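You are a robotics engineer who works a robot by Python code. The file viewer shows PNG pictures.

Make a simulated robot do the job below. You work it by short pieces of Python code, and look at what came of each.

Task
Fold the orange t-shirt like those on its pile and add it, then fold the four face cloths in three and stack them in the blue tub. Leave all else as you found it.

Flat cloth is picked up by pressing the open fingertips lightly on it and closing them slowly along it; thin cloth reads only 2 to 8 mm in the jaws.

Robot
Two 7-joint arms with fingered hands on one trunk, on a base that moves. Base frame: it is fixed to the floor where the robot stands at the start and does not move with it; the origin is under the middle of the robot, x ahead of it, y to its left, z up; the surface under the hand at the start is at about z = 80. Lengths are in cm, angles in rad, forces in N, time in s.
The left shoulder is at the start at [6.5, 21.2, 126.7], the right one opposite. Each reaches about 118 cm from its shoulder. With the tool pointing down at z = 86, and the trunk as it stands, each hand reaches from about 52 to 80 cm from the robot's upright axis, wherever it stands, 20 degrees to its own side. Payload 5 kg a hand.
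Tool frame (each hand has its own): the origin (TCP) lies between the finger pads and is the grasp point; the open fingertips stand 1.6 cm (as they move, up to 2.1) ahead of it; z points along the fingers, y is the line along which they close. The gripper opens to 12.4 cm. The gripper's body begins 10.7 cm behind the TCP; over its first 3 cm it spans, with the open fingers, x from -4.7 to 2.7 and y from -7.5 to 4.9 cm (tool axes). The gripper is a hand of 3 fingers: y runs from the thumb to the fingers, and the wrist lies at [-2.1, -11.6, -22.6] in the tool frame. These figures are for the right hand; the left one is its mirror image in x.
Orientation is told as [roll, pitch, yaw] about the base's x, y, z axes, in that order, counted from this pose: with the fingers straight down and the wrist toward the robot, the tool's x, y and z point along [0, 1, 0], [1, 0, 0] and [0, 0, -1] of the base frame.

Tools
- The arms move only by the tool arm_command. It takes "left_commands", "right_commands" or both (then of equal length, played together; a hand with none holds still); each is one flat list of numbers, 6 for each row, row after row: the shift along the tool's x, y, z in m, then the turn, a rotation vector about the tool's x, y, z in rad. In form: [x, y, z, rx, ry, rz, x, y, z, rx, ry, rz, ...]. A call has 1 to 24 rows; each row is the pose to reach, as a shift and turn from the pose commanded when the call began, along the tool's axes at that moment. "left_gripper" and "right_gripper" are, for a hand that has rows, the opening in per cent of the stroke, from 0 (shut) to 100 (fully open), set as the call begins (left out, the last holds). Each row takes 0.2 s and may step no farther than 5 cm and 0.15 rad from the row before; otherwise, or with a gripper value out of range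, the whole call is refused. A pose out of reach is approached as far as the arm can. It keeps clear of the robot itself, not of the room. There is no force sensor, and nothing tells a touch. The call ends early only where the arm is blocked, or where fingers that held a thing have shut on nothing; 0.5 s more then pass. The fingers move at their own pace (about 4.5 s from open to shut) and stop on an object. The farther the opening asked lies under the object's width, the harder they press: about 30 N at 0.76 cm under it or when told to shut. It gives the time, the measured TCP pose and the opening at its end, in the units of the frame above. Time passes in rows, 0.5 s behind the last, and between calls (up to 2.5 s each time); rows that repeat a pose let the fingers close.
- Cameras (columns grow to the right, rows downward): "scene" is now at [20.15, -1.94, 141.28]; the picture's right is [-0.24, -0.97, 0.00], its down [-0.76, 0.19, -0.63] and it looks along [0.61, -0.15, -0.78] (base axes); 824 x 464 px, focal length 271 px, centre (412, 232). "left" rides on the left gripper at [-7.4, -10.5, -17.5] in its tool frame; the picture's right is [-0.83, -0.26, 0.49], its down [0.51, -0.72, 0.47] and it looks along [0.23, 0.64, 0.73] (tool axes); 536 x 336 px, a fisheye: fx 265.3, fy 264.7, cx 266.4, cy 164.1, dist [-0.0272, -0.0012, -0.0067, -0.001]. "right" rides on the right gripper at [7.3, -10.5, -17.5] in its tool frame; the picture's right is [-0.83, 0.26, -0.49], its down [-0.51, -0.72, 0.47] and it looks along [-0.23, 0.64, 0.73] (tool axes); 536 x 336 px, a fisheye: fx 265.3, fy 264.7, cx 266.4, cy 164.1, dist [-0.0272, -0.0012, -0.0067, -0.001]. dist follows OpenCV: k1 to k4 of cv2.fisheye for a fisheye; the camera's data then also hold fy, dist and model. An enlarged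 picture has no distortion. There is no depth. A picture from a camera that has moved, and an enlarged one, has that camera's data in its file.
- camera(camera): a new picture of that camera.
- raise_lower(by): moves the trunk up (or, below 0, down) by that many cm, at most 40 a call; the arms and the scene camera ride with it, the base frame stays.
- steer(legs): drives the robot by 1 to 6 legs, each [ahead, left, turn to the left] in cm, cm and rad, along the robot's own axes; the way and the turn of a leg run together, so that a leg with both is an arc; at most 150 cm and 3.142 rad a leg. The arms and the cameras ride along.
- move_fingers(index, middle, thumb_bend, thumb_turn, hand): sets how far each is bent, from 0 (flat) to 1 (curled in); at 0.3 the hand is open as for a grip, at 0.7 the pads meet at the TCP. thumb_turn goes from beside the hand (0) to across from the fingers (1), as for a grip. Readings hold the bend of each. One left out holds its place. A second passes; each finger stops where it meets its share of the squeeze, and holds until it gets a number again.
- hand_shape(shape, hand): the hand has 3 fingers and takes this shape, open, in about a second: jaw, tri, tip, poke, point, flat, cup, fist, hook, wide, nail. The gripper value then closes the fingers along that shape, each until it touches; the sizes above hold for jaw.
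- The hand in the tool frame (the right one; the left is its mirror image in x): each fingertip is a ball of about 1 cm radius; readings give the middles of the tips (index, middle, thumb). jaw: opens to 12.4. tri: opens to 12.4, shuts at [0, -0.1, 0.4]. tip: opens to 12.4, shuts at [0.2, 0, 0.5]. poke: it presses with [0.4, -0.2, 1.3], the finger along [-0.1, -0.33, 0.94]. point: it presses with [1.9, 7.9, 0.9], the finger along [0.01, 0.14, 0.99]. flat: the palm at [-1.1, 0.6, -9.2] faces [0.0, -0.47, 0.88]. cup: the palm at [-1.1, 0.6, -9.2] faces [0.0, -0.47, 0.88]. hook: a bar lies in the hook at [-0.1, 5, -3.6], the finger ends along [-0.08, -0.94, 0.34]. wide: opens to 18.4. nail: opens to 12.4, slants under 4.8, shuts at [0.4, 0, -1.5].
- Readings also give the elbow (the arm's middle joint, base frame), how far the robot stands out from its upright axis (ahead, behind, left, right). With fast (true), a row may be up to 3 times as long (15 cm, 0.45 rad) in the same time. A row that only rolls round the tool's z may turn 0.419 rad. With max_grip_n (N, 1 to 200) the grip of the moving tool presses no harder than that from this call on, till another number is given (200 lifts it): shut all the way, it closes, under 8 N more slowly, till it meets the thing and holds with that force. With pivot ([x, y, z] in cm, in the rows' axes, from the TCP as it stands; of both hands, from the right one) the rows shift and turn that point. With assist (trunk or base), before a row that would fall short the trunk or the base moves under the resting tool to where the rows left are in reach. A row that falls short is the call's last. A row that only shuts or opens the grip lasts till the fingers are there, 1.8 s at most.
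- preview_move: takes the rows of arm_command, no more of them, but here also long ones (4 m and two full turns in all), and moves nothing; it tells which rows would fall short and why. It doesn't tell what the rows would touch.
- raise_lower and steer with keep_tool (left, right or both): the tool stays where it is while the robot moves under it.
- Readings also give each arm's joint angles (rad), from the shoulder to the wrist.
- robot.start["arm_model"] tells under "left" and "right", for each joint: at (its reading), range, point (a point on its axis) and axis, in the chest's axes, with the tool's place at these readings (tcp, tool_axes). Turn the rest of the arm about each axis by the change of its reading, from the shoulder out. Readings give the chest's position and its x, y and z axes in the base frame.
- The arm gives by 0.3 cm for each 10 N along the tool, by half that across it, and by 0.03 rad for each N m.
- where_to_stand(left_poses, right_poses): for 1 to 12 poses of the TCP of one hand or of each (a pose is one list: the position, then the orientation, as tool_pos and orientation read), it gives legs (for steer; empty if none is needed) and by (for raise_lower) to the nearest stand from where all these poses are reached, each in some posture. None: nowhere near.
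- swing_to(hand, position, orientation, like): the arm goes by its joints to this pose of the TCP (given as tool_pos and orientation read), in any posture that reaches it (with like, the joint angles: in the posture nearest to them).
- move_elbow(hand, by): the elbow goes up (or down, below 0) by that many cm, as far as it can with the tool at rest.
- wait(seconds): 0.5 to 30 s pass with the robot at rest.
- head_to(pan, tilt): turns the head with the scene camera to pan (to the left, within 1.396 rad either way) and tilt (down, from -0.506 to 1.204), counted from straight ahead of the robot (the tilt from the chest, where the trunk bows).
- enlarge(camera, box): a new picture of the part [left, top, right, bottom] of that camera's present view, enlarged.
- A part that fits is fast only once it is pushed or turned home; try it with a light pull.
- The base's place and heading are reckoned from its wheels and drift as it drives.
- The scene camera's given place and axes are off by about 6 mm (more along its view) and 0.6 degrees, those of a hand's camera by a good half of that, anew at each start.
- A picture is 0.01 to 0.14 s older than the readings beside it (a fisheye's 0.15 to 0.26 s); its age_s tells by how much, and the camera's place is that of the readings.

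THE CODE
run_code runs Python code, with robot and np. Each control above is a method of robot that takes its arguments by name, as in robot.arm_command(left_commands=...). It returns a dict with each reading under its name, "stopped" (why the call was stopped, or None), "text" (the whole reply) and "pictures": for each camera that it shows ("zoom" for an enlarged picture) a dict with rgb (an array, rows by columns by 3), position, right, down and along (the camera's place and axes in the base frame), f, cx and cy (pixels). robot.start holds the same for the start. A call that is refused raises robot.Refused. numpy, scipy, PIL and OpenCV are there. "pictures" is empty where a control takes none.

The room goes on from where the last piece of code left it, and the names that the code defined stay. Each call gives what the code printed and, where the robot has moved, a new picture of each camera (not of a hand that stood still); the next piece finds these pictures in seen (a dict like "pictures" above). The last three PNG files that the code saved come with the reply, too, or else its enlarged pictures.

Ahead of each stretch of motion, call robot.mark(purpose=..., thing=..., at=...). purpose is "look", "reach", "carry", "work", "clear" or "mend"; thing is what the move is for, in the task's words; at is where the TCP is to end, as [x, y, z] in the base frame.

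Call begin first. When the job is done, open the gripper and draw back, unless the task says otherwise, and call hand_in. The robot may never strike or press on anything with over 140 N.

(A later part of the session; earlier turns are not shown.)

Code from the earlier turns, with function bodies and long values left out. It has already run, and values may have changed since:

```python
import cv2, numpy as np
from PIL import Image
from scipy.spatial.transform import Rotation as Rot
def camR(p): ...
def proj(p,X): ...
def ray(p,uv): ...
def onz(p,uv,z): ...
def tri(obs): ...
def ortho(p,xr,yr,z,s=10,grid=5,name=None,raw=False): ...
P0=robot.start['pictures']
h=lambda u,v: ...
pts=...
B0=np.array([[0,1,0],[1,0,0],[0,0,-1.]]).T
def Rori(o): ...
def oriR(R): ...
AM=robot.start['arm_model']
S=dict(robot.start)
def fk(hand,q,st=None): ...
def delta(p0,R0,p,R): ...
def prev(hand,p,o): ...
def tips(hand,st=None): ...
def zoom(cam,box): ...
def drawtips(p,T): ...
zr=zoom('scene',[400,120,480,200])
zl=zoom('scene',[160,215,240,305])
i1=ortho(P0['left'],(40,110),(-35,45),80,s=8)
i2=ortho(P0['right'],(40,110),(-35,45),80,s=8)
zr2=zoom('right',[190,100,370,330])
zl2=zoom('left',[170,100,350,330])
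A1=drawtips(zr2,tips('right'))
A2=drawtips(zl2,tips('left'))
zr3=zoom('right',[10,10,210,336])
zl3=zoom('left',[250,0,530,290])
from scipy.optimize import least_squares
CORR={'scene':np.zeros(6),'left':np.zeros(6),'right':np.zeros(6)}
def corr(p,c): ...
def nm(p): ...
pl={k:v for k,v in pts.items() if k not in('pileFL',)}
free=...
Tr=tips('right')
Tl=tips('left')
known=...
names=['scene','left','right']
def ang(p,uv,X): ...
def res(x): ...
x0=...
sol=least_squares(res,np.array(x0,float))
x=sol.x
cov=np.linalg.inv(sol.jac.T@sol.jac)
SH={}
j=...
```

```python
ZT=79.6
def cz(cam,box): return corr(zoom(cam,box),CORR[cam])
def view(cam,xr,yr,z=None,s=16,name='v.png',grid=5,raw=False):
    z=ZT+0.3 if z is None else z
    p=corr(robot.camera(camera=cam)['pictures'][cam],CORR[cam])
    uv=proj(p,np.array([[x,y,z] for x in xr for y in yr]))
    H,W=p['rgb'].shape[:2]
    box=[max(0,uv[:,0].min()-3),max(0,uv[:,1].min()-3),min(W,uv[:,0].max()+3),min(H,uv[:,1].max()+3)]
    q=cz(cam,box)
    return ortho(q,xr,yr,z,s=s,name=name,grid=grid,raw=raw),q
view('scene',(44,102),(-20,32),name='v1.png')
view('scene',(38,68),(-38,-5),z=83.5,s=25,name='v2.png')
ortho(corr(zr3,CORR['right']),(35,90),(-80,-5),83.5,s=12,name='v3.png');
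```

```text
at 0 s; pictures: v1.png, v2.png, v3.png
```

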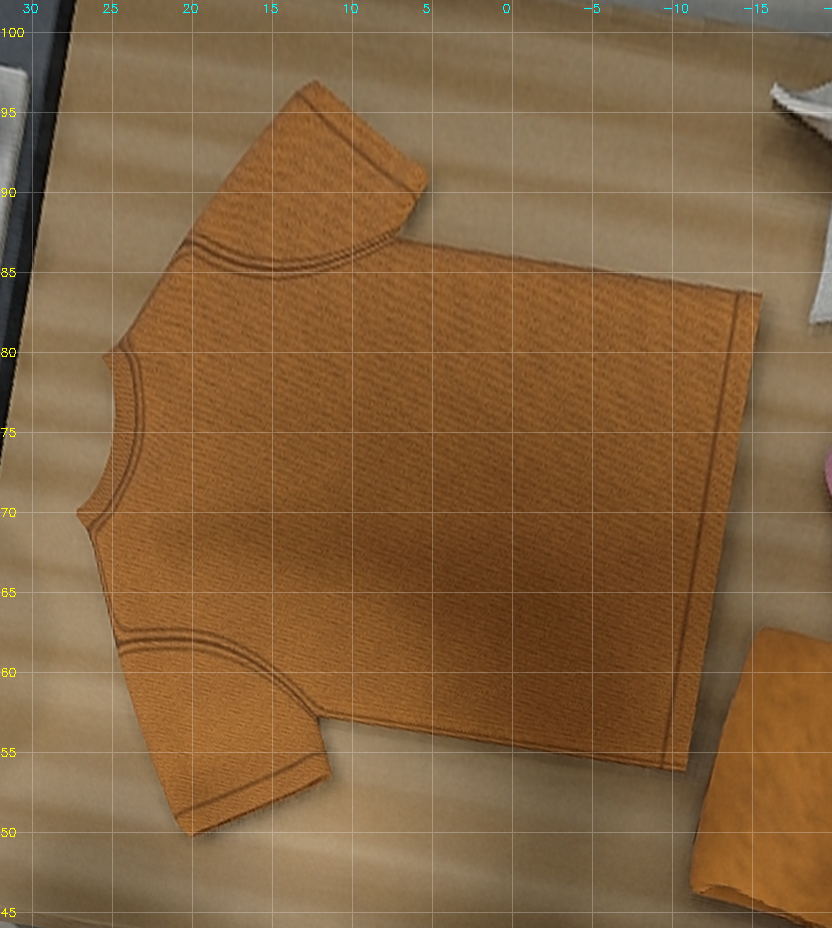

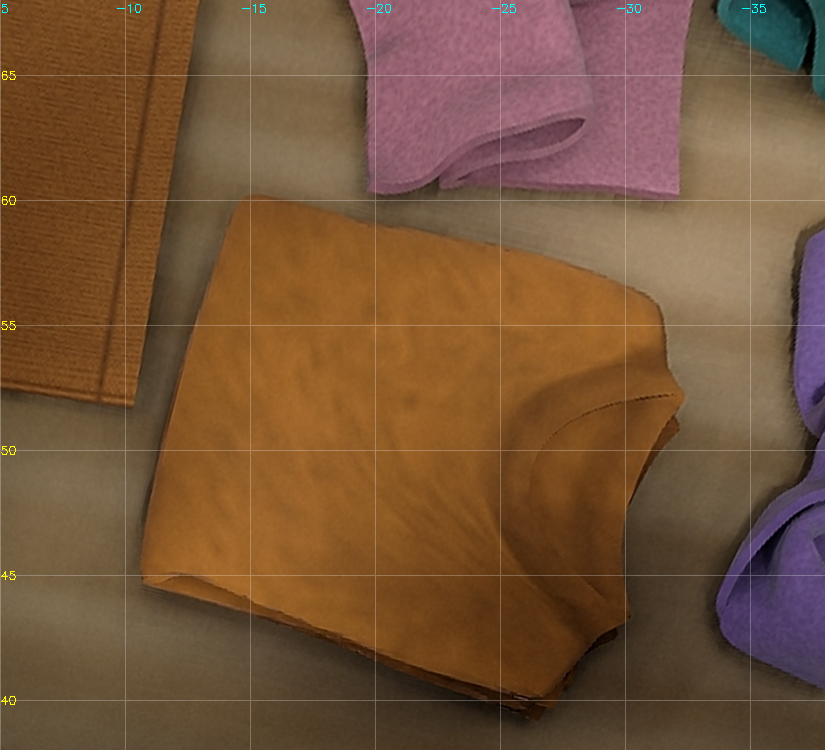

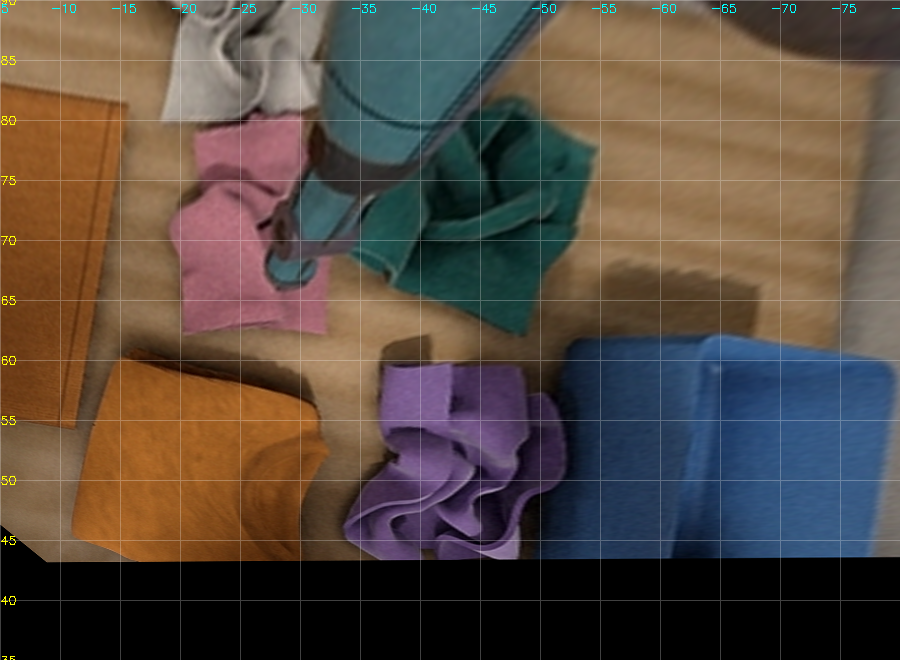

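```python
from scipy.spatial.transform import Slerp
from scipy.interpolate import PchipInterpolator
HANDS=['left','right']
CMD={h:(np.array(S[h+'_tool_pos'],float),Rori(S[h+'_orientation'])) for h in HANDS}
def upd(r):
    for k,v in r.items():
        if k not in('pictures','text'): S[k]=v
def RR(yaw,tilt=0,roll=0):
    # yaw about z; tilt>0 points the fingers toward tool +y (wrist goes back and down)
    return Rot.from_euler('z',yaw).as_matrix()@Rot.from_euler('y',-tilt).as_matrix()@Rot.from_euler('x',roll).as_matrix()@B0
def ik(hand,p,R,q0,it=60):
    q=np.array(q0,float); lim=np.array(AM[hand]['range'])
    for i in range(it):
        pp,Rr,P,A=fk(hand,q)
        e=np.r_[(p-pp)/30,Rot.from_matrix(R@Rr.T).as_rotvec()]
        if np.linalg.norm(e)<1e-3: break
        J=np.vstack([np.cross(A,pp-P).T/30,A.T]); w=np.ones(7)
        for k in range(3):
            Jw=J*w; dq=w*(Jw.T@np.linalg.solve(Jw@Jw.T+1e-3*np.eye(6),e))
            bad=((q+dq<lim[:,0]+.02)&(dq<0))|((q+dq>lim[:,1]-.02)&(dq>0))
            if not (bad&(w>0)).any(): break
            w[bad]=0
        q=np.clip(q+dq*min(1,0.3/max(abs(dq).max(),1e-9)),lim[:,0],lim[:,1])
    return q,np.linalg.norm(e)
def spline(hand,wps,n,ease=True,ts=None):
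    p0,R0=CMD[hand]; Ps=np.array([p0]+[np.array(w[0],float) for w in wps]); Rs=[R0]+[w[1] for w in wps]
    if ts is None:
        d=[max(np.linalg.norm(Ps[i+1]-Ps[i]),30*Rot.from_matrix(Rs[i].T@Rs[i+1]).magnitude(),1e-3) for i in range(len(wps))]
        t=np.r_[0,np.cumsum(d)]
    else: t=np.r_[0,ts]
    t=t/t[-1]; s=np.arange(1,n+1)/n
    if ease: s=s-0.5*np.sin(2*np.pi*s)/(2*np.pi)
    s=np.clip(s,0,1)
    f=PchipInterpolator(t,Ps); sl=Slerp(t,Rot.from_matrix(Rs))
    return [(f(x),sl(x).as_matrix()) for x in s]
def okrows(hand,path):
    p,R=CMD[hand]
    for q,Q in path:
        if np.linalg.norm(q-p)>4.9 or Rot.from_matrix(R.T@Q).magnitude()>0.147: return False
        p,R=q,Q
    return True
def shelfd(X):
    # distance from the shelf slab
    e1=np.array([0.988,-0.155,0]);e2=np.array([0.155,0.988,0]); d=X-np.array([83,19.5,0])
    return np.linalg.norm([max(0,-d@e1),max(0,-d@e2),max(0,111-X[2],X[2]-114)])
def check(paths,verbose=True):
    out={}
    for h,path in paths.items():
        q=np.array(S[h+'_joint angles']); W=[];me=0;ez=999;sd=999
        for p,R in path:
            q,e=ik(h,p,R,q); me=max(me,e); pp,Rr,P,A=fk(h,q); ez=min(ez,P[3][2])
            ball=P[5]+(P[3]-P[5])*0.3
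            sd=min(sd,shelfd(P[5])-6,shelfd(ball)-9,shelfd(P[6])-5); W.append((P[3],P[5],ball,P[6],p+R@np.array([7.4*(1 if h=='right' else -1),-10.5,-17.5]),p+R@np.array([0,0,-10])))
        out[h]=W
        if verbose: print(h,'ikerr %.3f min elbow z %.1f shelf clear %.1f'%(me,ez,sd),'q',q,'elbow',P[3],'wrist',P[5])
    if len(out)==2:
        rad=[7,6,9,5,3,4]
        print('arm gap',min(np.linalg.norm(a[i]-b[j])-rad[i]-rad[j] for a,b in zip(out['left'],out['right']) for i in range(6) for j in range(6)).round(1))
def rows(h,path):
    p0,R0=CMD[h]; return [float(x) for p,R in path for x in delta(p0,R0,p,R)]
def pv(paths):
    n=len(next(iter(paths.values()))); idx=np.unique(np.linspace(0,n-1,min(n,24)).round().astype(int))
    t=robot.preview_move(**{h+'_commands':rows(h,[P[i] for i in idx]) for h,P in paths.items()})['text']
    return ' | '.join(l for l in t.split('\n') if 'fingertips' not in l)
def status(hs=HANDS):
    for h in hs:
        print(h,'pos',S[h+'_tool_pos'],'lag',np.array(S[h+'_tool_pos'])-CMD[h][0],'rot',np.round(Rot.from_matrix(CMD[h][1].T@Rori(S[h+'_orientation'])).as_rotvec()*100,1),'open',S[h+'_opening'],'elbow',S[h+'_elbow'],'q',np.array(S[h+'_joint angles']))
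        print('   tips',S[h+'_fingertips'],'z',tips(h)[:,2],'bend',S[h+'_bend'])
def play(paths,grip=None,**kw):
    n=len(next(iter(paths.values())))
    for h,P in paths.items(): assert okrows(h,P),h+' step too long'
    nch=int(np.ceil(n/24)); b=np.linspace(0,n,nch+1).round().astype(int)
    for i in range(nch):
        args={h+'_commands':rows(h,P[b[i]:b[i+1]]) for h,P in paths.items()}
        if grip and i==0:
            for h,g in grip.items(): args[h+'_gripper']=float(g)
        r=robot.arm_command(**args,**kw); upd(r)
        for h,P in paths.items(): CMD[h]=P[b[i+1]-1]
        if r['stopped']:
            print('STOPPED',r['stopped']); print(r['text']); raise RuntimeError('stopped')
    return r
def plan(W,speed=3.2,nmin=2,ts=None,ease=True):
    n=nmin
    for h,w in W.items():
        Ps=np.array([CMD[h][0]]+[np.array(x[0],float) for x in w]); n=max(n,int(np.ceil(np.linalg.norm(np.diff(Ps,axis=0),axis=1).sum()/speed)))
    while True:
        paths={h:spline(h,w,n,ts=ts,ease=ease) for h,w in W.items()}
        if all(okrows(h,P) for h,P in paths.items()): return paths
        n+=1
H0=np.array([68.65,-13.2]); TH=-0.159
EU=np.array([-np.sin(TH),np.cos(TH)]);EV=np.array([np.cos(TH),np.sin(TH)])
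def UV(u,v,z): return np.r_[H0+u*EU+v*EV,z]
for k,p in SH.items(): print(k,np.array([(p-H0)@EU,(p-H0)@EV]))
W={'left':[([66,25,93],RR(0,0.1)),([80,14,88],RR(-0.05,0.15)),(UV(28.5,20,84),RR(-0.08))],
   'right':[(UV(2.6,12,84),RR(TH))]}
pp=plan(W); print(len(pp['left'])); check(pp); print(pv(pp))
```

```text
hemF [-0.03 14.92]
hemN [ -0.02 -14.99]
slF1 [29.79 24.14]
slF2 [21.62 19.04]
slN1 [ 29.9  -23.97]
slN2 [ 21.67 -18.74]
colF [39.94  4.8 ]
colN [40.06 -5.17]
pitF [23.23 15.33]
pitN [ 23.22 -15.15]
tabFL [45.72 31.58]
14
left ikerr 0.000 min elbow z 84.1 shelf clear 0.6 q [ 1.15  0.11 -0.3   1.29  0.18 -1.32  0.19] elbow [40.61 25.29 93.2 ] wrist [ 81.54  14.83 106.55]
right ikerr 0.001 min elbow z 93.4 shelf clear 29.4 q [ 1.09  0.43 -0.69  1.7   0.27 -1.5   0.81] elbow [ 36.   -39.09  93.37] wrist [ 69.14 -12.8  106.55]
arm gap 5.8
every row is in reach
at 0 s; pictures: scene
```

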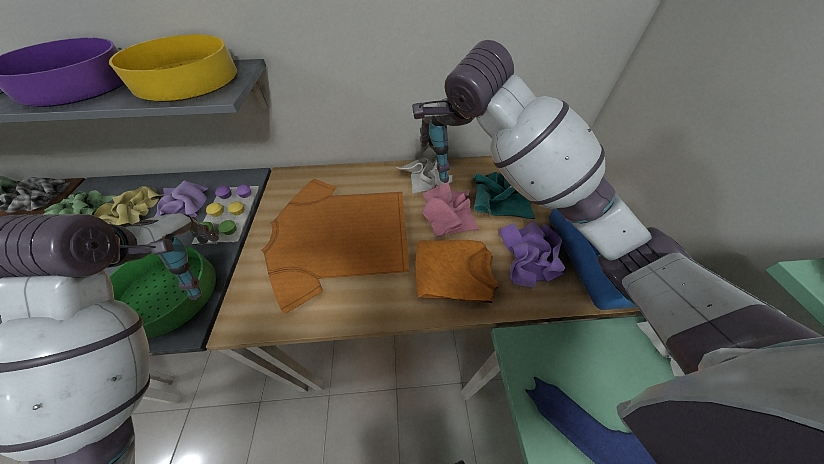

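```python
W={'left':[([66,25,93],RR(0,0.1)),([80,14,88],RR(0.03,0.12)),(UV(28.5,20,83.5),RR(0.03))],
   'right':[(UV(2.6,12,83.5),RR(TH))]}
pp=plan(W,speed=2.9); check(pp)
robot.mark(purpose='reach',thing='orange t-shirt',at=list(UV(28.5,20,83.5)))
r=play(pp,grip={'left':30,'right':30}); print(r['text']); status()
```

```text
left ikerr 0.001 min elbow z 84.1 shelf clear 1.9 q [ 1.15  0.09 -0.3   1.29  0.09 -1.33  0.29] elbow [40.36 24.26 92.84] wrist [ 81.27  13.56 106.05]
right ikerr 0.001 min elbow z 93.2 shelf clear 29.5 q [ 1.09  0.43 -0.69  1.69  0.27 -1.49  0.82] elbow [ 35.84 -39.05  93.21] wrist [ 69.14 -12.8  106.05]
arm gap 5.3
time_s: 4.0
left_tool_pos: [92.9, 11.8, 83.45]
left_orientation: [0.0, -0.002, 0.028]
left_opening: 3.8
left_shape: jaw
left_bend: [0.58, 0.58, 0.58, 1.0]
left_fingertips: [[-0.78, 2.82, 0.5], [1.72, 2.82, 0.43], [-0.03, -2.94, 0.36]]
left_joint angles: [1.204, 0.229, -0.525, 1.29, 0.255, -1.3, 0.461]
left_elbow: [41.59, 30.29, 95.31]
right_tool_pos: [80.92, -12.54, 83.48]
right_orientation: [0.0, 0.002, -0.159]
right_opening: 3.8
right_shape: jaw
right_bend: [0.58, 0.58, 0.58, 1.0]
right_fingertips: [[0.85, 2.77, 0.55], [-1.55, 2.78, 0.44], [-0.02, -2.88, 0.45]]
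right_joint angles: [1.084, 0.426, -0.681, 1.689, 0.265, -1.492, 0.81]
right_elbow: [35.81, -38.92, 93.11]
left joints allow a turn about the tool's z of: [1.571, -1.745]
right joints allow a turn about the tool's z of: [1.396, -3.665]
trunk travel left (down, up): [-45.9, 10.4]
robot x, y, heading: [0.2, 0.08, 0.002]
stands out: [101.0, 26.0, 39.0, 48.0]
chest position: [4.71, 0.01, 127.54]
chest axes: [[0.9084, 0.0, -0.4182], [0.0, 1.0, 0.0], [0.4182, 0.0, 0.9084]]
head pan, tilt: [-0.246, 0.894]
left pos [92.9, 11.8, 83.45] lag [-0.01  0.03 -0.05] rot [-0.2 -0.   0.2] open 3.8 elbow [41.59, 30.29, 95.31] q [ 1.2   0.23 -0.53  1.29  0.26 -1.3   0.46]
   tips [[-0.78, 2.82, 0.5], [1.72, 2.82, 0.43], [-0.03, -2.94, 0.36]] z [82.96 83.03 83.08] bend [0.58, 0.58, 0.58, 1.0]
right pos [80.92, -12.54, 83.48] lag [ 0.01 -0.01 -0.02] rot [0.2 0.  0. ] open 3.8 elbow [35.81, -38.92, 93.11] q [ 1.08  0.43 -0.68  1.69  0.27 -1.49  0.81]
   tips [[0.85, 2.77, 0.55], [-1.55, 2.78, 0.44], [-0.02, -2.88, 0.45]] z [82.92 83.03 83.04] bend [0.58, 0.58, 0.58, 1.0]
at 4 s; pictures: scene, right, left
```

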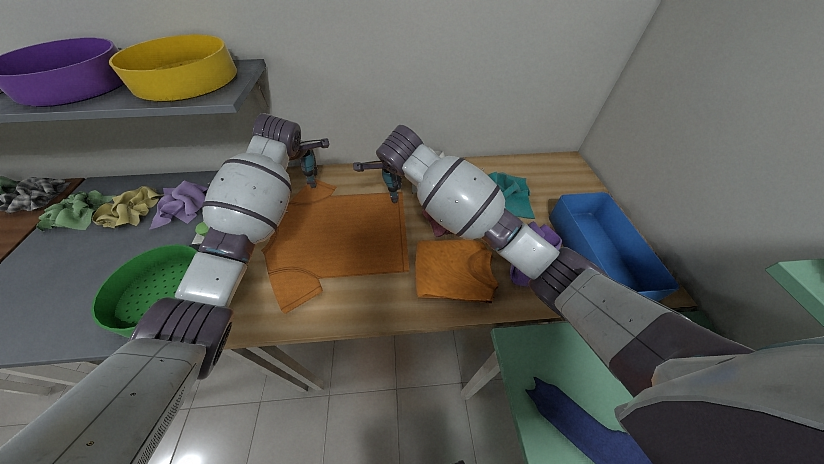

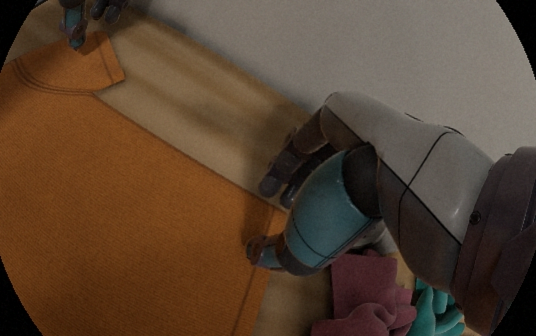

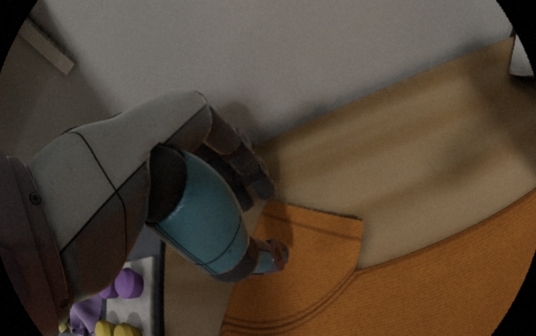

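```python
P1=dict(seen)
def handview(h,z=None,box=None,name=None,off=None):
    box=box or ([200,130,340,300] if h=='right' else [196,130,336,300])
    q=cz(h,box); im=np.ascontiguousarray(q['rgb']).copy(); z=ZT+0.3 if z is None else z
    for t in tips(h):
        uv=proj(q,t); r=q['f']/np.dot(t-q['position'],q['along']); cv2.circle(im,(int(uv[0]),int(uv[1])),int(r),(255,255,0),1)
        g=np.array([t[0],t[1],z]); uv=proj(q,g); cv2.drawMarker(im,(int(uv[0]),int(uv[1])),(0,255,0),0,12,1)
    return im,q
def both(name='h.png',**k):
    a,qa=handview('left',**k);b,qb=handview('right',**k); Image.fromarray(np.hstack([a,b])).save(name); return qa,qb
qa,qb=both()
qa2=zoom('left',[230,170,390,300]); qb2=zoom('right',[100,60,300,240])
im=np.hstack([qa2['rgb'],qb2['rgb']]).copy()
for q,cam,o in[(qa2,'left',0),(qb2,'right',536)]:
    for k,p in SH.items():
        uv=proj(corr(q,CORR[cam]),np.r_[p,ZT+.3])
        if 0<uv[0]<536 and 0<uv[1]<536: cv2.drawMarker(im,(int(uv[0])+o,int(uv[1])),(0,255,0),0,10,1); print(cam,k,uv+[o,0])
Image.fromarray(im).save('h2.png')
zt=cz('scene',[530,170,700,320]); Image.fromarray(zt['rgb']).save('tub.png')
```

```text
left slF1 [114.22 118.59]
left slF2 [395.64 187.7 ]
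left pitF [378.17 346.87]
right hemF [1030.33  423.52]
right slF2 [629.59  98.65]
at 4 s; pictures: h.png, h2.png, tub.png
```

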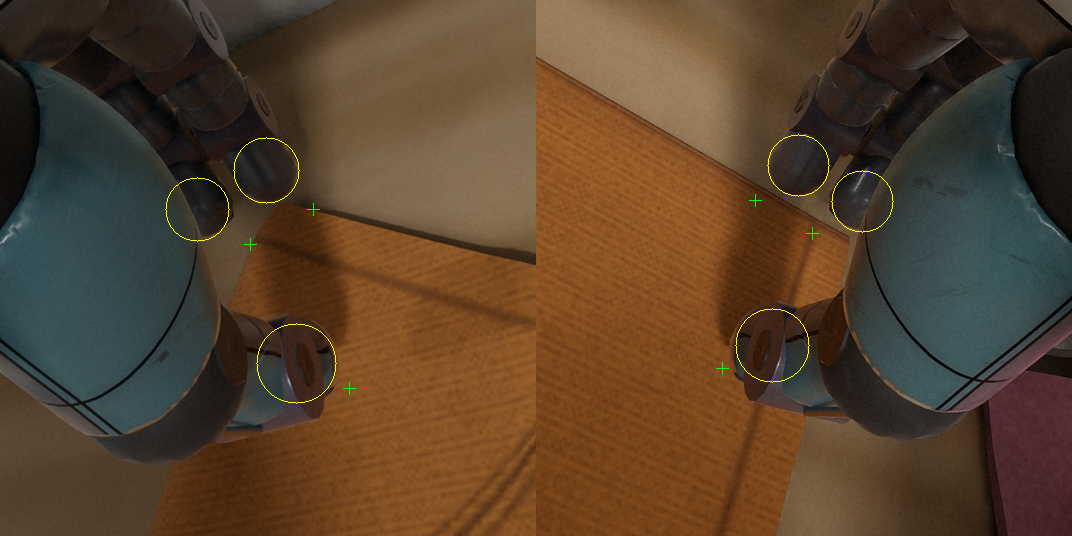

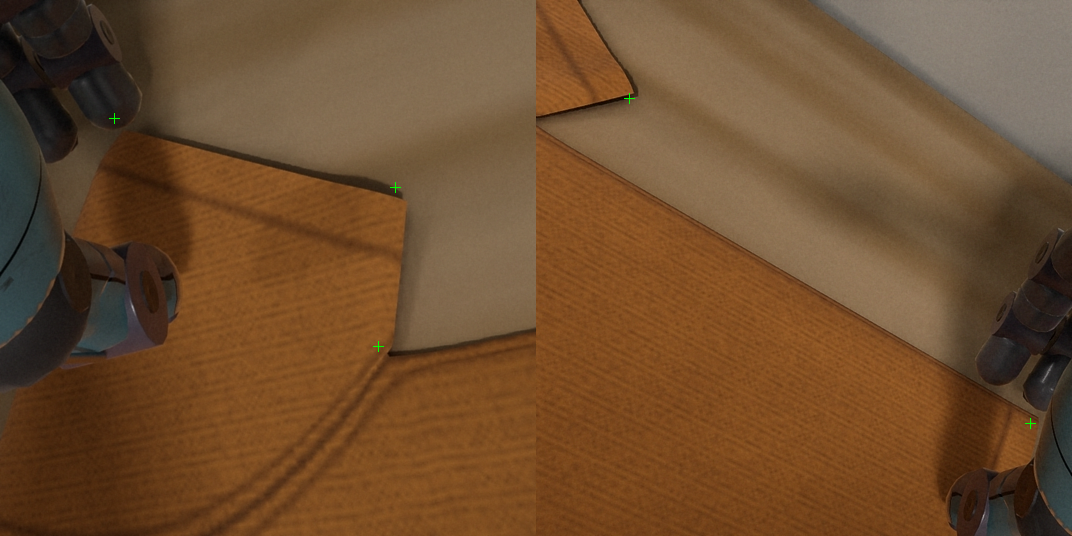

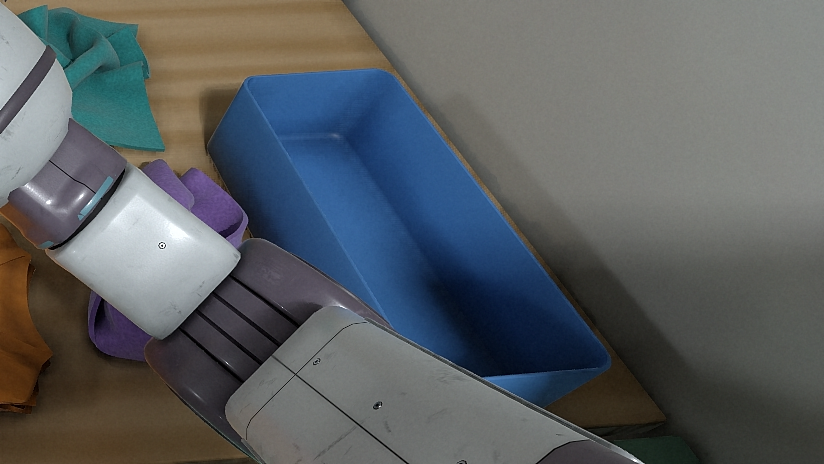

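```python
CAMN={}
def tag(p,n): CAMN[tuple(np.round(p['position'],2))]=n; return p
for n in P0: tag(P0[n],n)
def nm(p): return CAMN[tuple(np.round(p['position'],2))]
tag(qa2,'left');tag(qb2,'right')
qa0=tag(zoom('left',[196,130,336,300]),'left'); qb0=tag(zoom('right',[200,130,340,300]),'right')
pl['slF1'].append((qa2,(124,130))); pl['slF2'].append((qa2,(406,200))); pl['pitF'].append((qa2,(390,353)))
pl['slF2'].append((qb2,(635-536,95))); pl['hemF'].append((qb2,(1038-536,418)))
Tl=tips('left');Tr=tips('right')
known+=[(qa0,(265,171),Tl[0]),(qb0,(799-536,167),Tr[0]),(qb0,(861-536,199),Tr[1])]
sol=least_squares(res,x); x=sol.x; cov=np.linalg.inv(sol.jac.T@sol.jac)
print(sol.cost,x[18],np.sqrt(cov[18,18]))
for i,n in enumerate(names): CORR[n]=x[6*i:6*i+6].copy(); print(n,CORR[n][:3],np.degrees(CORR[n][3:]))
j=19
for k in pl: SH[k]=x[j:j+2].copy(); print(k,x[j:j+2],np.array([(SH[k]-H0)@EU,(SH[k]-H0)@EV])); j+=2
```

```text
32.478797124451276 79.84257637677487 0.2225240102154821
scene [ 0.72  0.43 -1.05] [ 0.4  -0.26  0.36]
left [-0.03 -0.1   0.77] [-0.46  0.24  0.34]
right [-0.29  0.35 -0.08] [-0.11 -0.09  0.3 ]
hemF [ 83.28 -15.71] [-0.16 14.84]
hemN [ 53.89 -10.97] [ -0.13 -14.92]
slF1 [96.73 12.07] [29.4  23.73]
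slF2 [90.57  4.93] [21.37 18.77]
slN1 [49.71 20.02] [ 29.8  -23.96]
slN2 [53.53 11.03] [ 21.53 -18.76]
colF [79.64 25.26] [39.71  4.76]
colN [69.87 27.  ] [39.88 -5.16]
pitF [87.3   7.05] [22.94 15.21]
pitN [57.33 11.99] [ 23.08 -15.17]
tabFL [106.72  26.6 ] [45.33 31.28]
at 4 s; pictures: 039_zoom.png, 040_zoom.png
```

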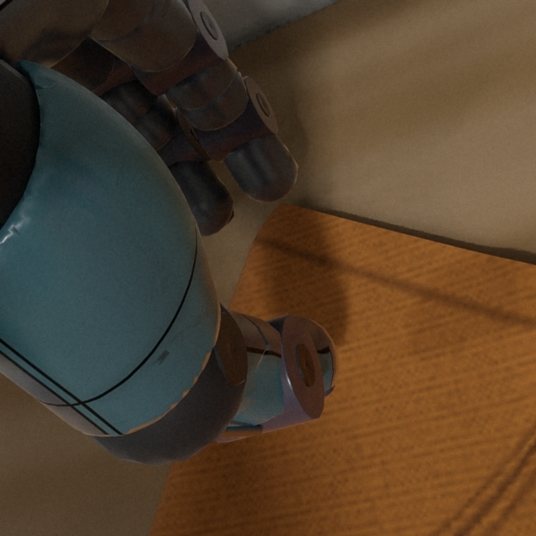

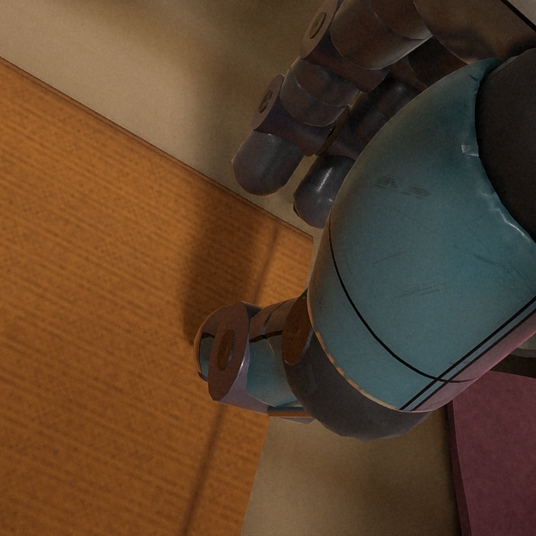

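```python
ZT=79.85
W={'left':[(UV(28.2,19.4,81.4),RR(0.0))],'right':[(UV(2.6,11.9,81.4),RR(TH))]}
pp=plan(W,nmin=4)
robot.mark(purpose='reach',thing='orange t-shirt',at=list(UV(28.2,19.4,81.4)))
r=play(pp); status(); both();
```

```text
left pos [92.19, 11.58, 81.57] lag [-0.08  0.01  0.17] rot [-0.2  0.2 -0.2] open 3.8 elbow [40.8, 30.41, 94.51] q [ 1.18  0.23 -0.53  1.28  0.26 -1.27  0.44]
   tips [[-0.78, 2.82, 0.5], [1.72, 2.82, 0.43], [-0.04, -2.92, 0.3]] z [81.07 81.15 81.26] bend [0.58, 0.58, 0.58, 1.0]
right pos [80.84, -12.57, 82.06] lag [ 0.03 -0.05  0.66] rot [0.2 0.3 0. ] open 3.86 elbow [35.2, -38.71, 92.61] q [ 1.07  0.42 -0.68  1.67  0.26 -1.46  0.81]
   tips [[0.85, 2.77, 0.55], [-1.55, 2.78, 0.44], [0.03, -2.89, 0.25]] z [81.51 81.61 81.82] bend [0.58, 0.58, 0.58, 1.0]
at 5 s; pictures: scene, right, left, h.png
```

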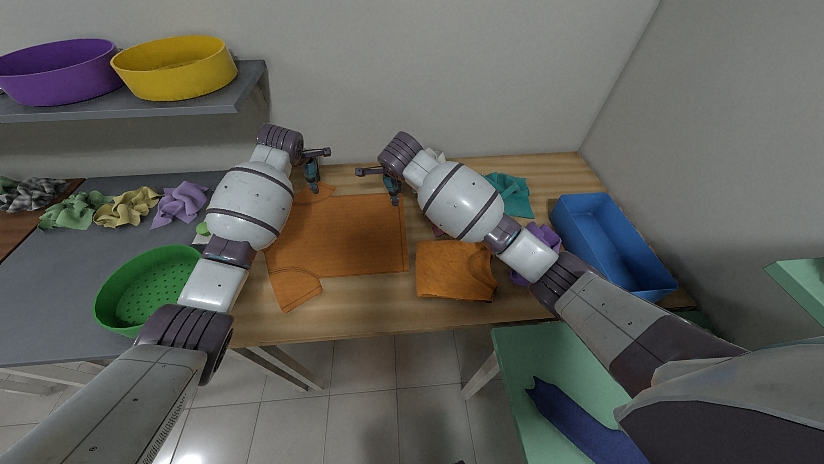

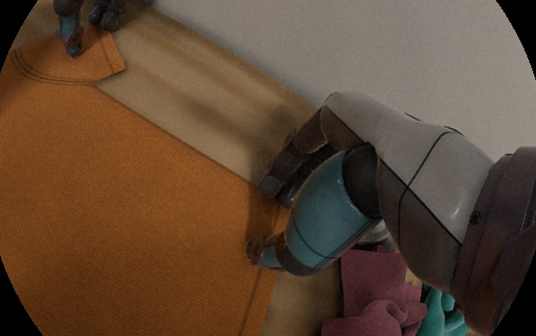

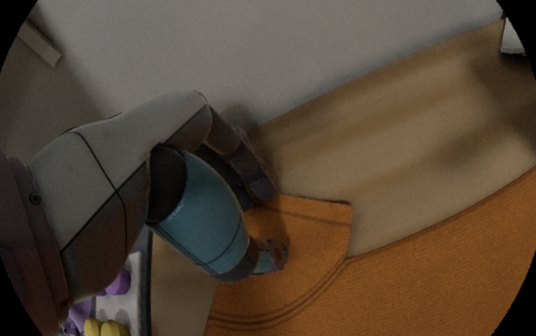

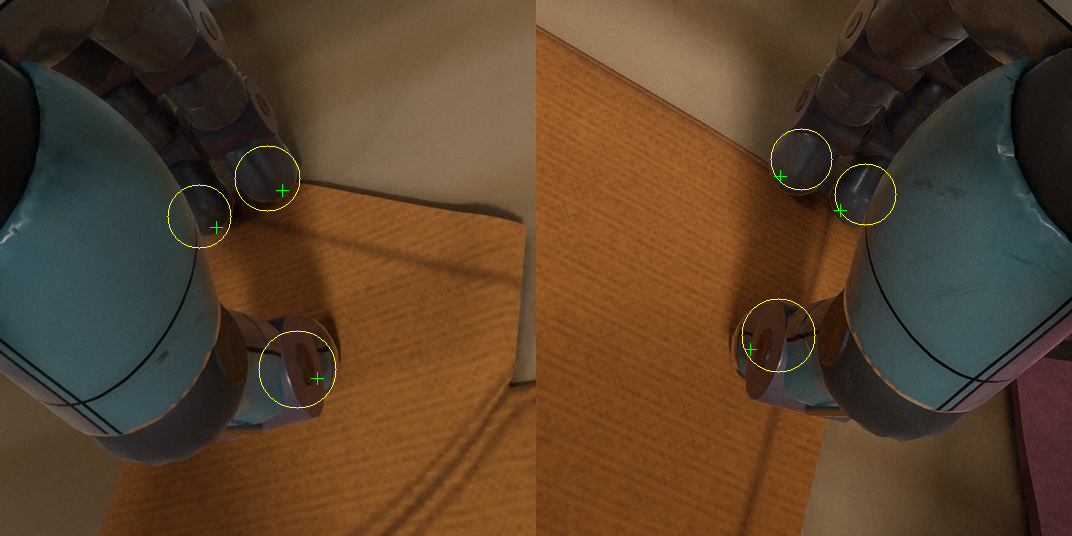

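```python
q1=cz('right',[45,0,135,75]); 
im1=drawtips(q1,tips('left'))
q2=cz('left',[380,0,536,200])
q3=cz('left',[200,160,300,280]); q4=cz('right',[236,160,336,280])
Image.fromarray(np.vstack([np.hstack([im1,drawtips(q2,tips('right'))]),np.hstack([q3['rgb'],q4['rgb']])])).save('h.png')
```

```text
[411.08 309.72] 24.17680418749338
[340.22 269.26] 25.14537480504565
[286.04 354.84] 29.001103373917225
[572.41 450.28] 23.868180656462297
[678.15 421.34] 26.30063165975675
[990.45 591.91] 40.817998470803005
at 5 s; pictures: h.png
```

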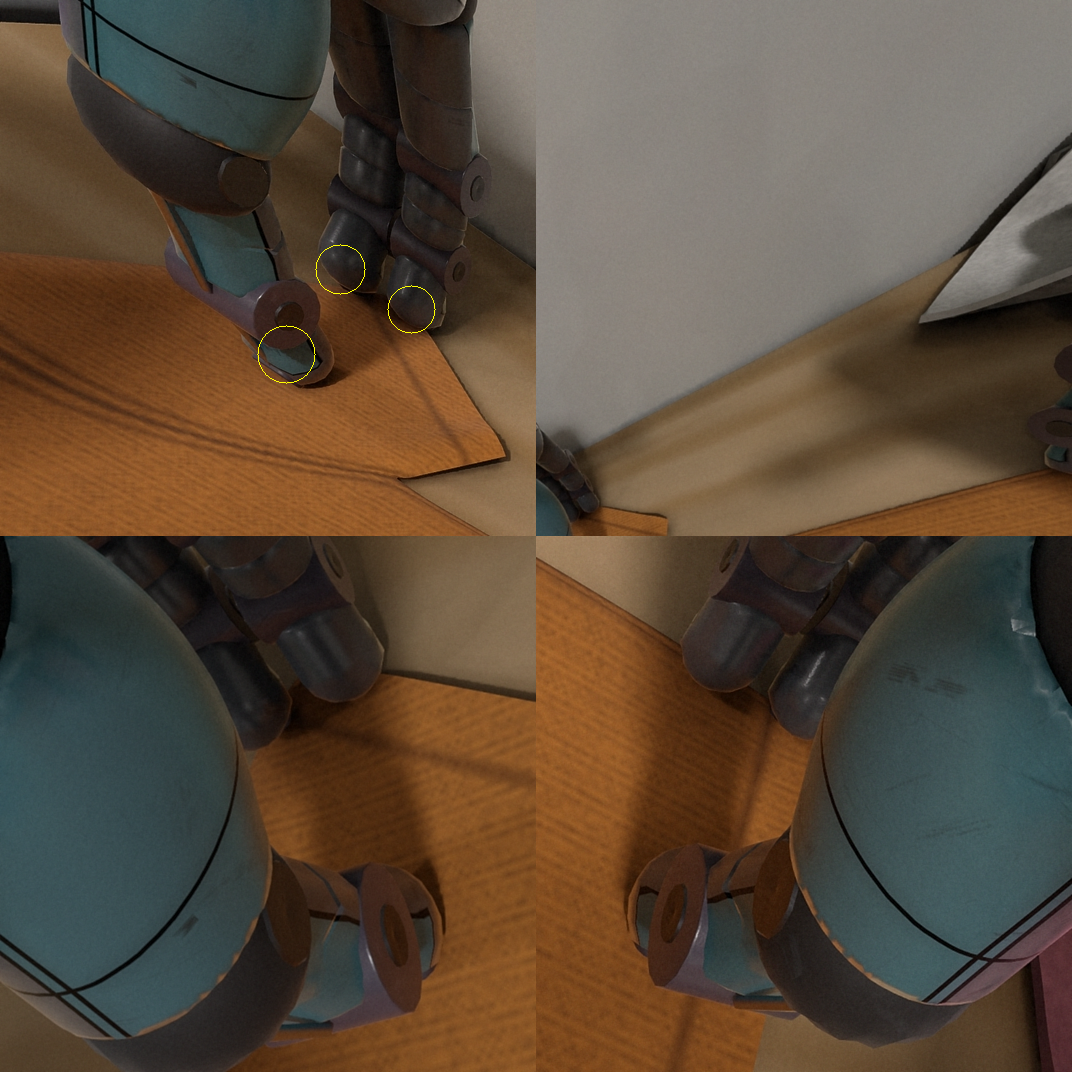

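```python
def hold(paths,n): return {h:P+[P[-1]]*n for h,P in paths.items()}
W={'left':[(UV(28.2,19.4,81.25),RR(0.0,-0.05))],'right':[(UV(2.6,11.9,81.75),RR(TH,-0.05))]}
pp=hold(plan(W,nmin=1),6)
robot.mark(purpose='reach',thing='orange t-shirt',at=list(UV(28.2,19.4,81.25)))
r=play(pp,grip={'left':0,'right':0}); status()
def close_look(name='h.png'):
    q3=cz('left',[190,150,330,290]); q4=cz('right',[206,150,346,290])
    Image.fromarray(np.hstack([q3['rgb'],q4['rgb']])).save(name)
close_look()
Image.fromarray(cz('right',[45,0,135,75])['rgb']).save('h2.png')
```

```text
left pos [92.27, 11.61, 81.6] lag [-0.    0.04  0.35] rot [-1.   0.2 -0.2] open 0.0 elbow [41.61, 29.88, 95.2] q [ 1.2   0.22 -0.53  1.25  0.28 -1.3   0.43]
   tips [[-0.72, 0.75, 0.47], [1.52, 0.78, 0.5], [0.06, -1.19, 0.41]] z [81.1  81.07 81.24] bend [0.7, 0.7, 0.7, 1.0]
right pos [80.86, -12.57, 82.13] lag [ 0.05 -0.05  0.38] rot [-0.8  0.2  0.1] open 0.0 elbow [35.91, -38.4, 92.88] q [ 1.08  0.41 -0.68  1.65  0.29 -1.49  0.79]
   tips [[0.82, 0.98, 0.5], [-1.51, 0.58, 0.47], [-0.07, -1.19, 0.46]] z [81.59 81.63 81.72] bend [0.69, 0.71, 0.7, 1.0]
at 8 s; pictures: scene, right, left, h.png, h2.png
```

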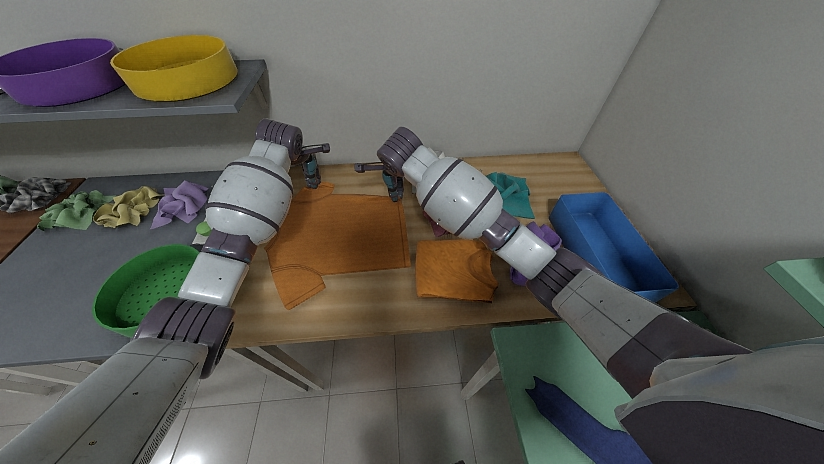

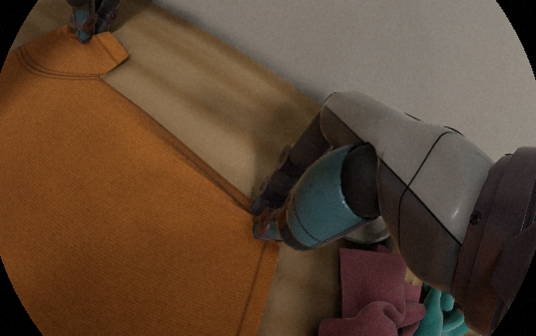

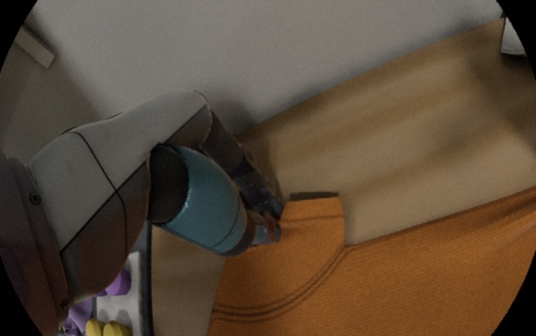

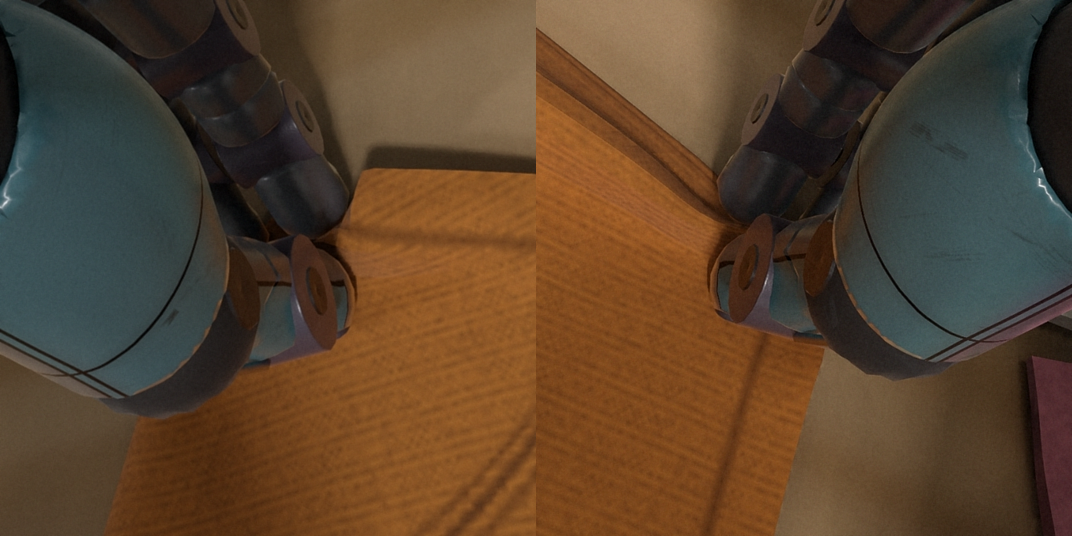

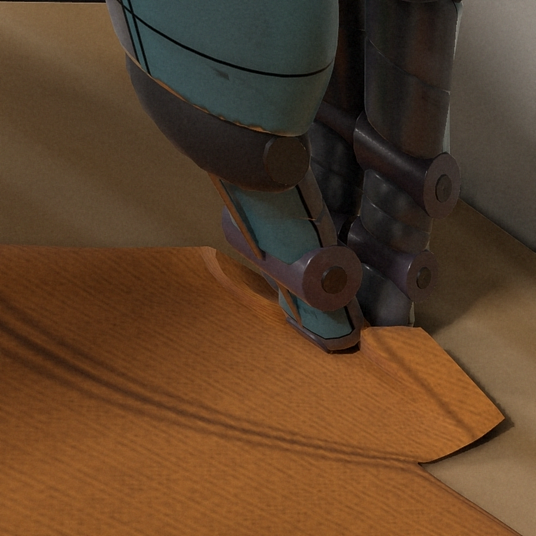

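```python
W={'left':[(UV(28.2,18.2,84.5),RR(0.0,0.12))],'right':[(UV(2.6,11.6,83.8),RR(TH,0.05))]}
pp=plan(W,nmin=4); check(pp)
robot.mark(purpose='work',thing='orange t-shirt',at=list(UV(28.2,18.2,84.5)))
r=play(pp); status(); close_look()
Image.fromarray(cz('right',[35,0,165,105])['rgb']).save('h2.png')
view('scene',(44,102),(-20,32),name='v1.png');
```

```text
left ikerr 0.001 min elbow z 92.9 shelf clear 2.9 q [ 1.12  0.27 -0.52  1.44  0.21 -1.24  0.49] elbow [38.57 32.24 92.93] wrist [ 76.88  13.9  105.51]
right ikerr 0.001 min elbow z 92.6 shelf clear 29.5 q [ 1.06  0.44 -0.68  1.73  0.22 -1.47  0.83] elbow [ 34.82 -39.27  92.63] wrist [ 67.65 -12.57 105.75]
arm gap 5.2
left pos [91.06, 11.82, 84.54] lag [-0.03  0.06  0.04] rot [ 0.5  0.2 -0.3] open 0.0 elbow [38.72, 32.21, 92.81] q [ 1.13  0.27 -0.52  1.44  0.21 -1.25  0.48]
   tips [[-1.13, 0.76, 0.5], [1.61, -0.24, 0.2], [0.12, -0.59, 0.32]] z [84.13 84.32 84.15] bend [0.7, 0.73, 0.7, 1.0]
right pos [80.51, -12.49, 83.73] lag [-0.01 -0.02 -0.07] rot [ 0.1 -0.2  0.2] open 0.0 elbow [34.99, -39.5, 92.7] q [ 1.07  0.44 -0.69  1.73  0.22 -1.47  0.84]
   tips [[0.71, 0.67, 0.51], [-1.81, 0.12, 0.44], [-0.13, -0.91, 0.44]] z [83.25 83.3  83.25] bend [0.69, 0.72, 0.7, 1.0]
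at 10 s; pictures: scene, right, left, h.png, h2.png, v1.png
```

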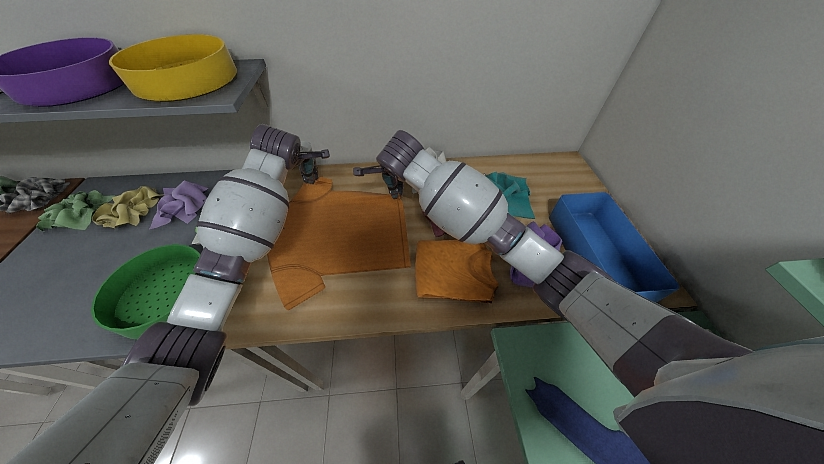

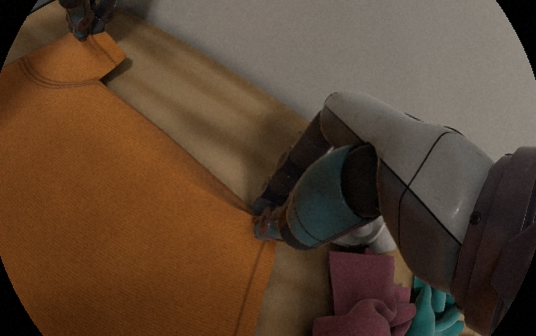

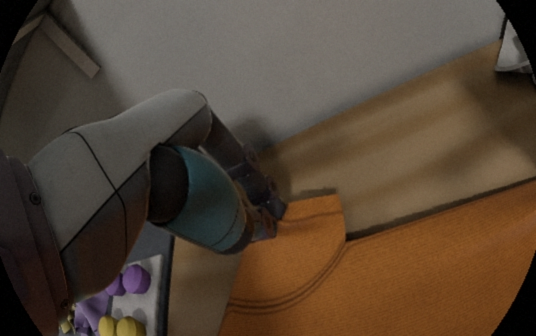

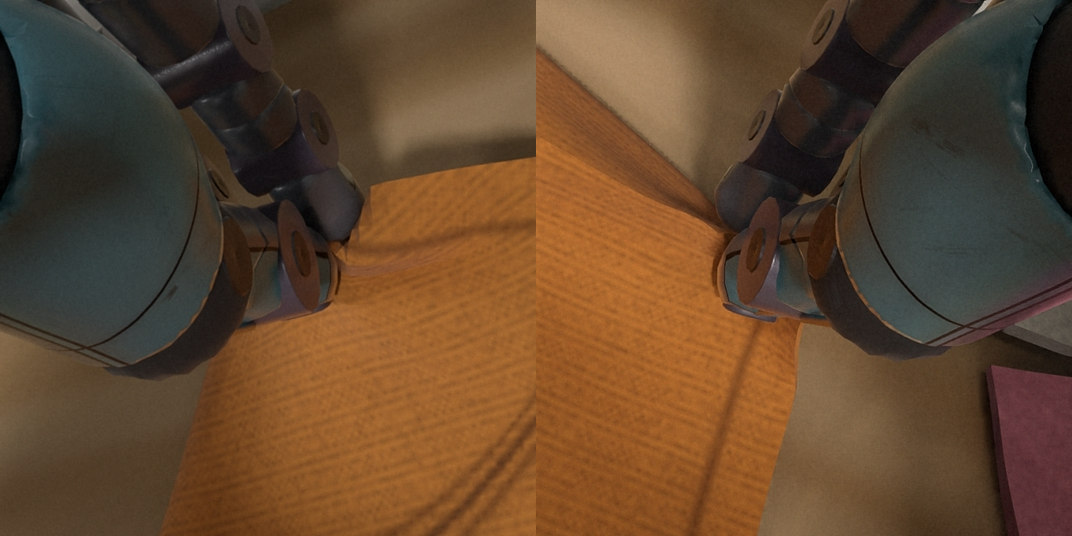

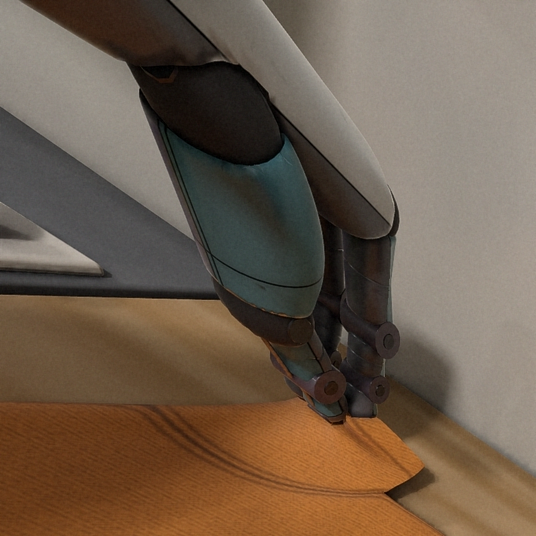

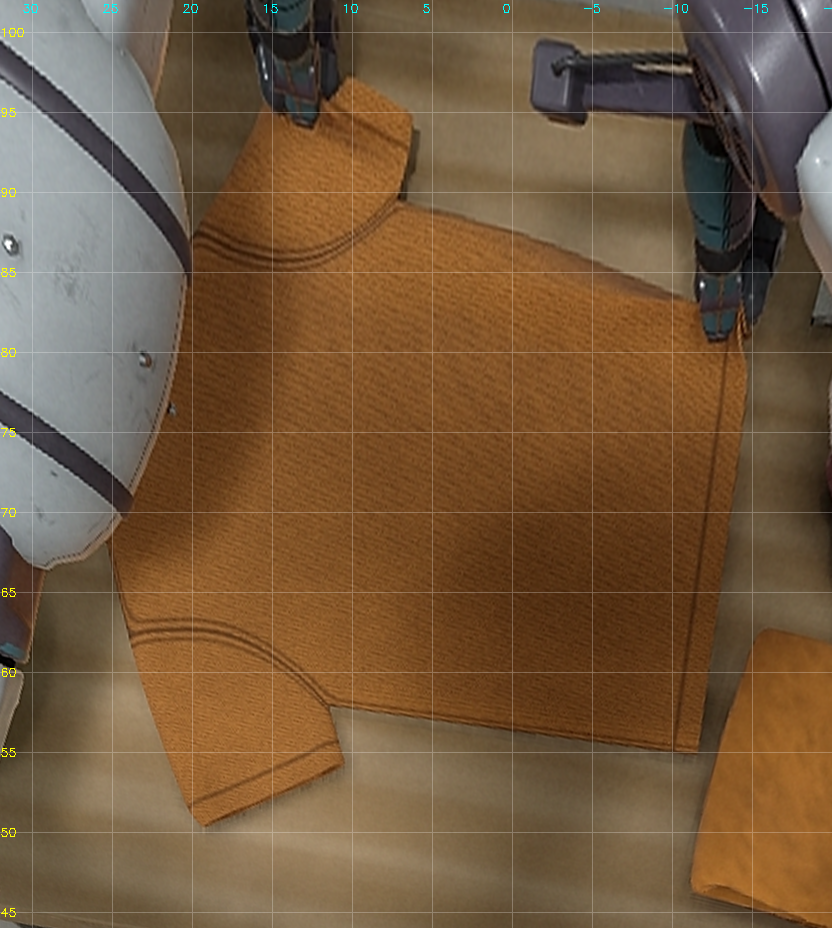

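```python
def setframe(h,th):
    global H0,TH,EU,EV
    H0=np.array(h,float);TH=th;EU=np.array([-np.sin(TH),np.cos(TH)]);EV=np.array([np.cos(TH),np.sin(TH)])
def touv(p): p=np.array(p)[:2]; return np.array([(p-H0)@EU,(p-H0)@EV])
setframe([69.8,-13.6],-0.138)
print(touv(CMD['left'][0]),touv(CMD['right'][0]))
W={'left':[(UV(28.2,13.5,88.5),RR(-0.05,0.25)),(UV(28.2,7.5,90),RR(-0.1,0.35)),(UV(28.2,1.5,88),RR(TH,0.45)),(UV(28.2,-2.8,83.4),RR(TH,0.5))],
   'right':[(UV(2.5,9.4,84.7),RR(TH,0.2)),(UV(2.5,7.8,85),RR(TH,0.33)),(UV(2.5,6.2,84.5),RR(TH,0.45)),(UV(2.5,4.8,83.3),RR(TH,0.5))]}
pp=plan(W,nmin=14,ts=[1,2,3,4]); check(pp); print(pv(pp))
```

```text
[28.05 17.59] [ 2.59 10.46]
left ikerr 0.001 min elbow z 85.1 shelf clear 4.2 q [ 0.56  0.52 -0.43  2.09 -0.02 -0.92  0.6 ] elbow [15.19 43.46 85.08] wrist [50.41 19.72 97.65]
right ikerr 0.001 min elbow z 88.5 shelf clear 30.2 q [ 0.82  0.54 -0.77  1.98 -0.31 -1.23  1.08] elbow [ 25.05 -43.44  88.46] wrist [ 53.83 -11.01  97.55]
arm gap 4.9
every row is in reach
at 10 s; pictures: scene
```

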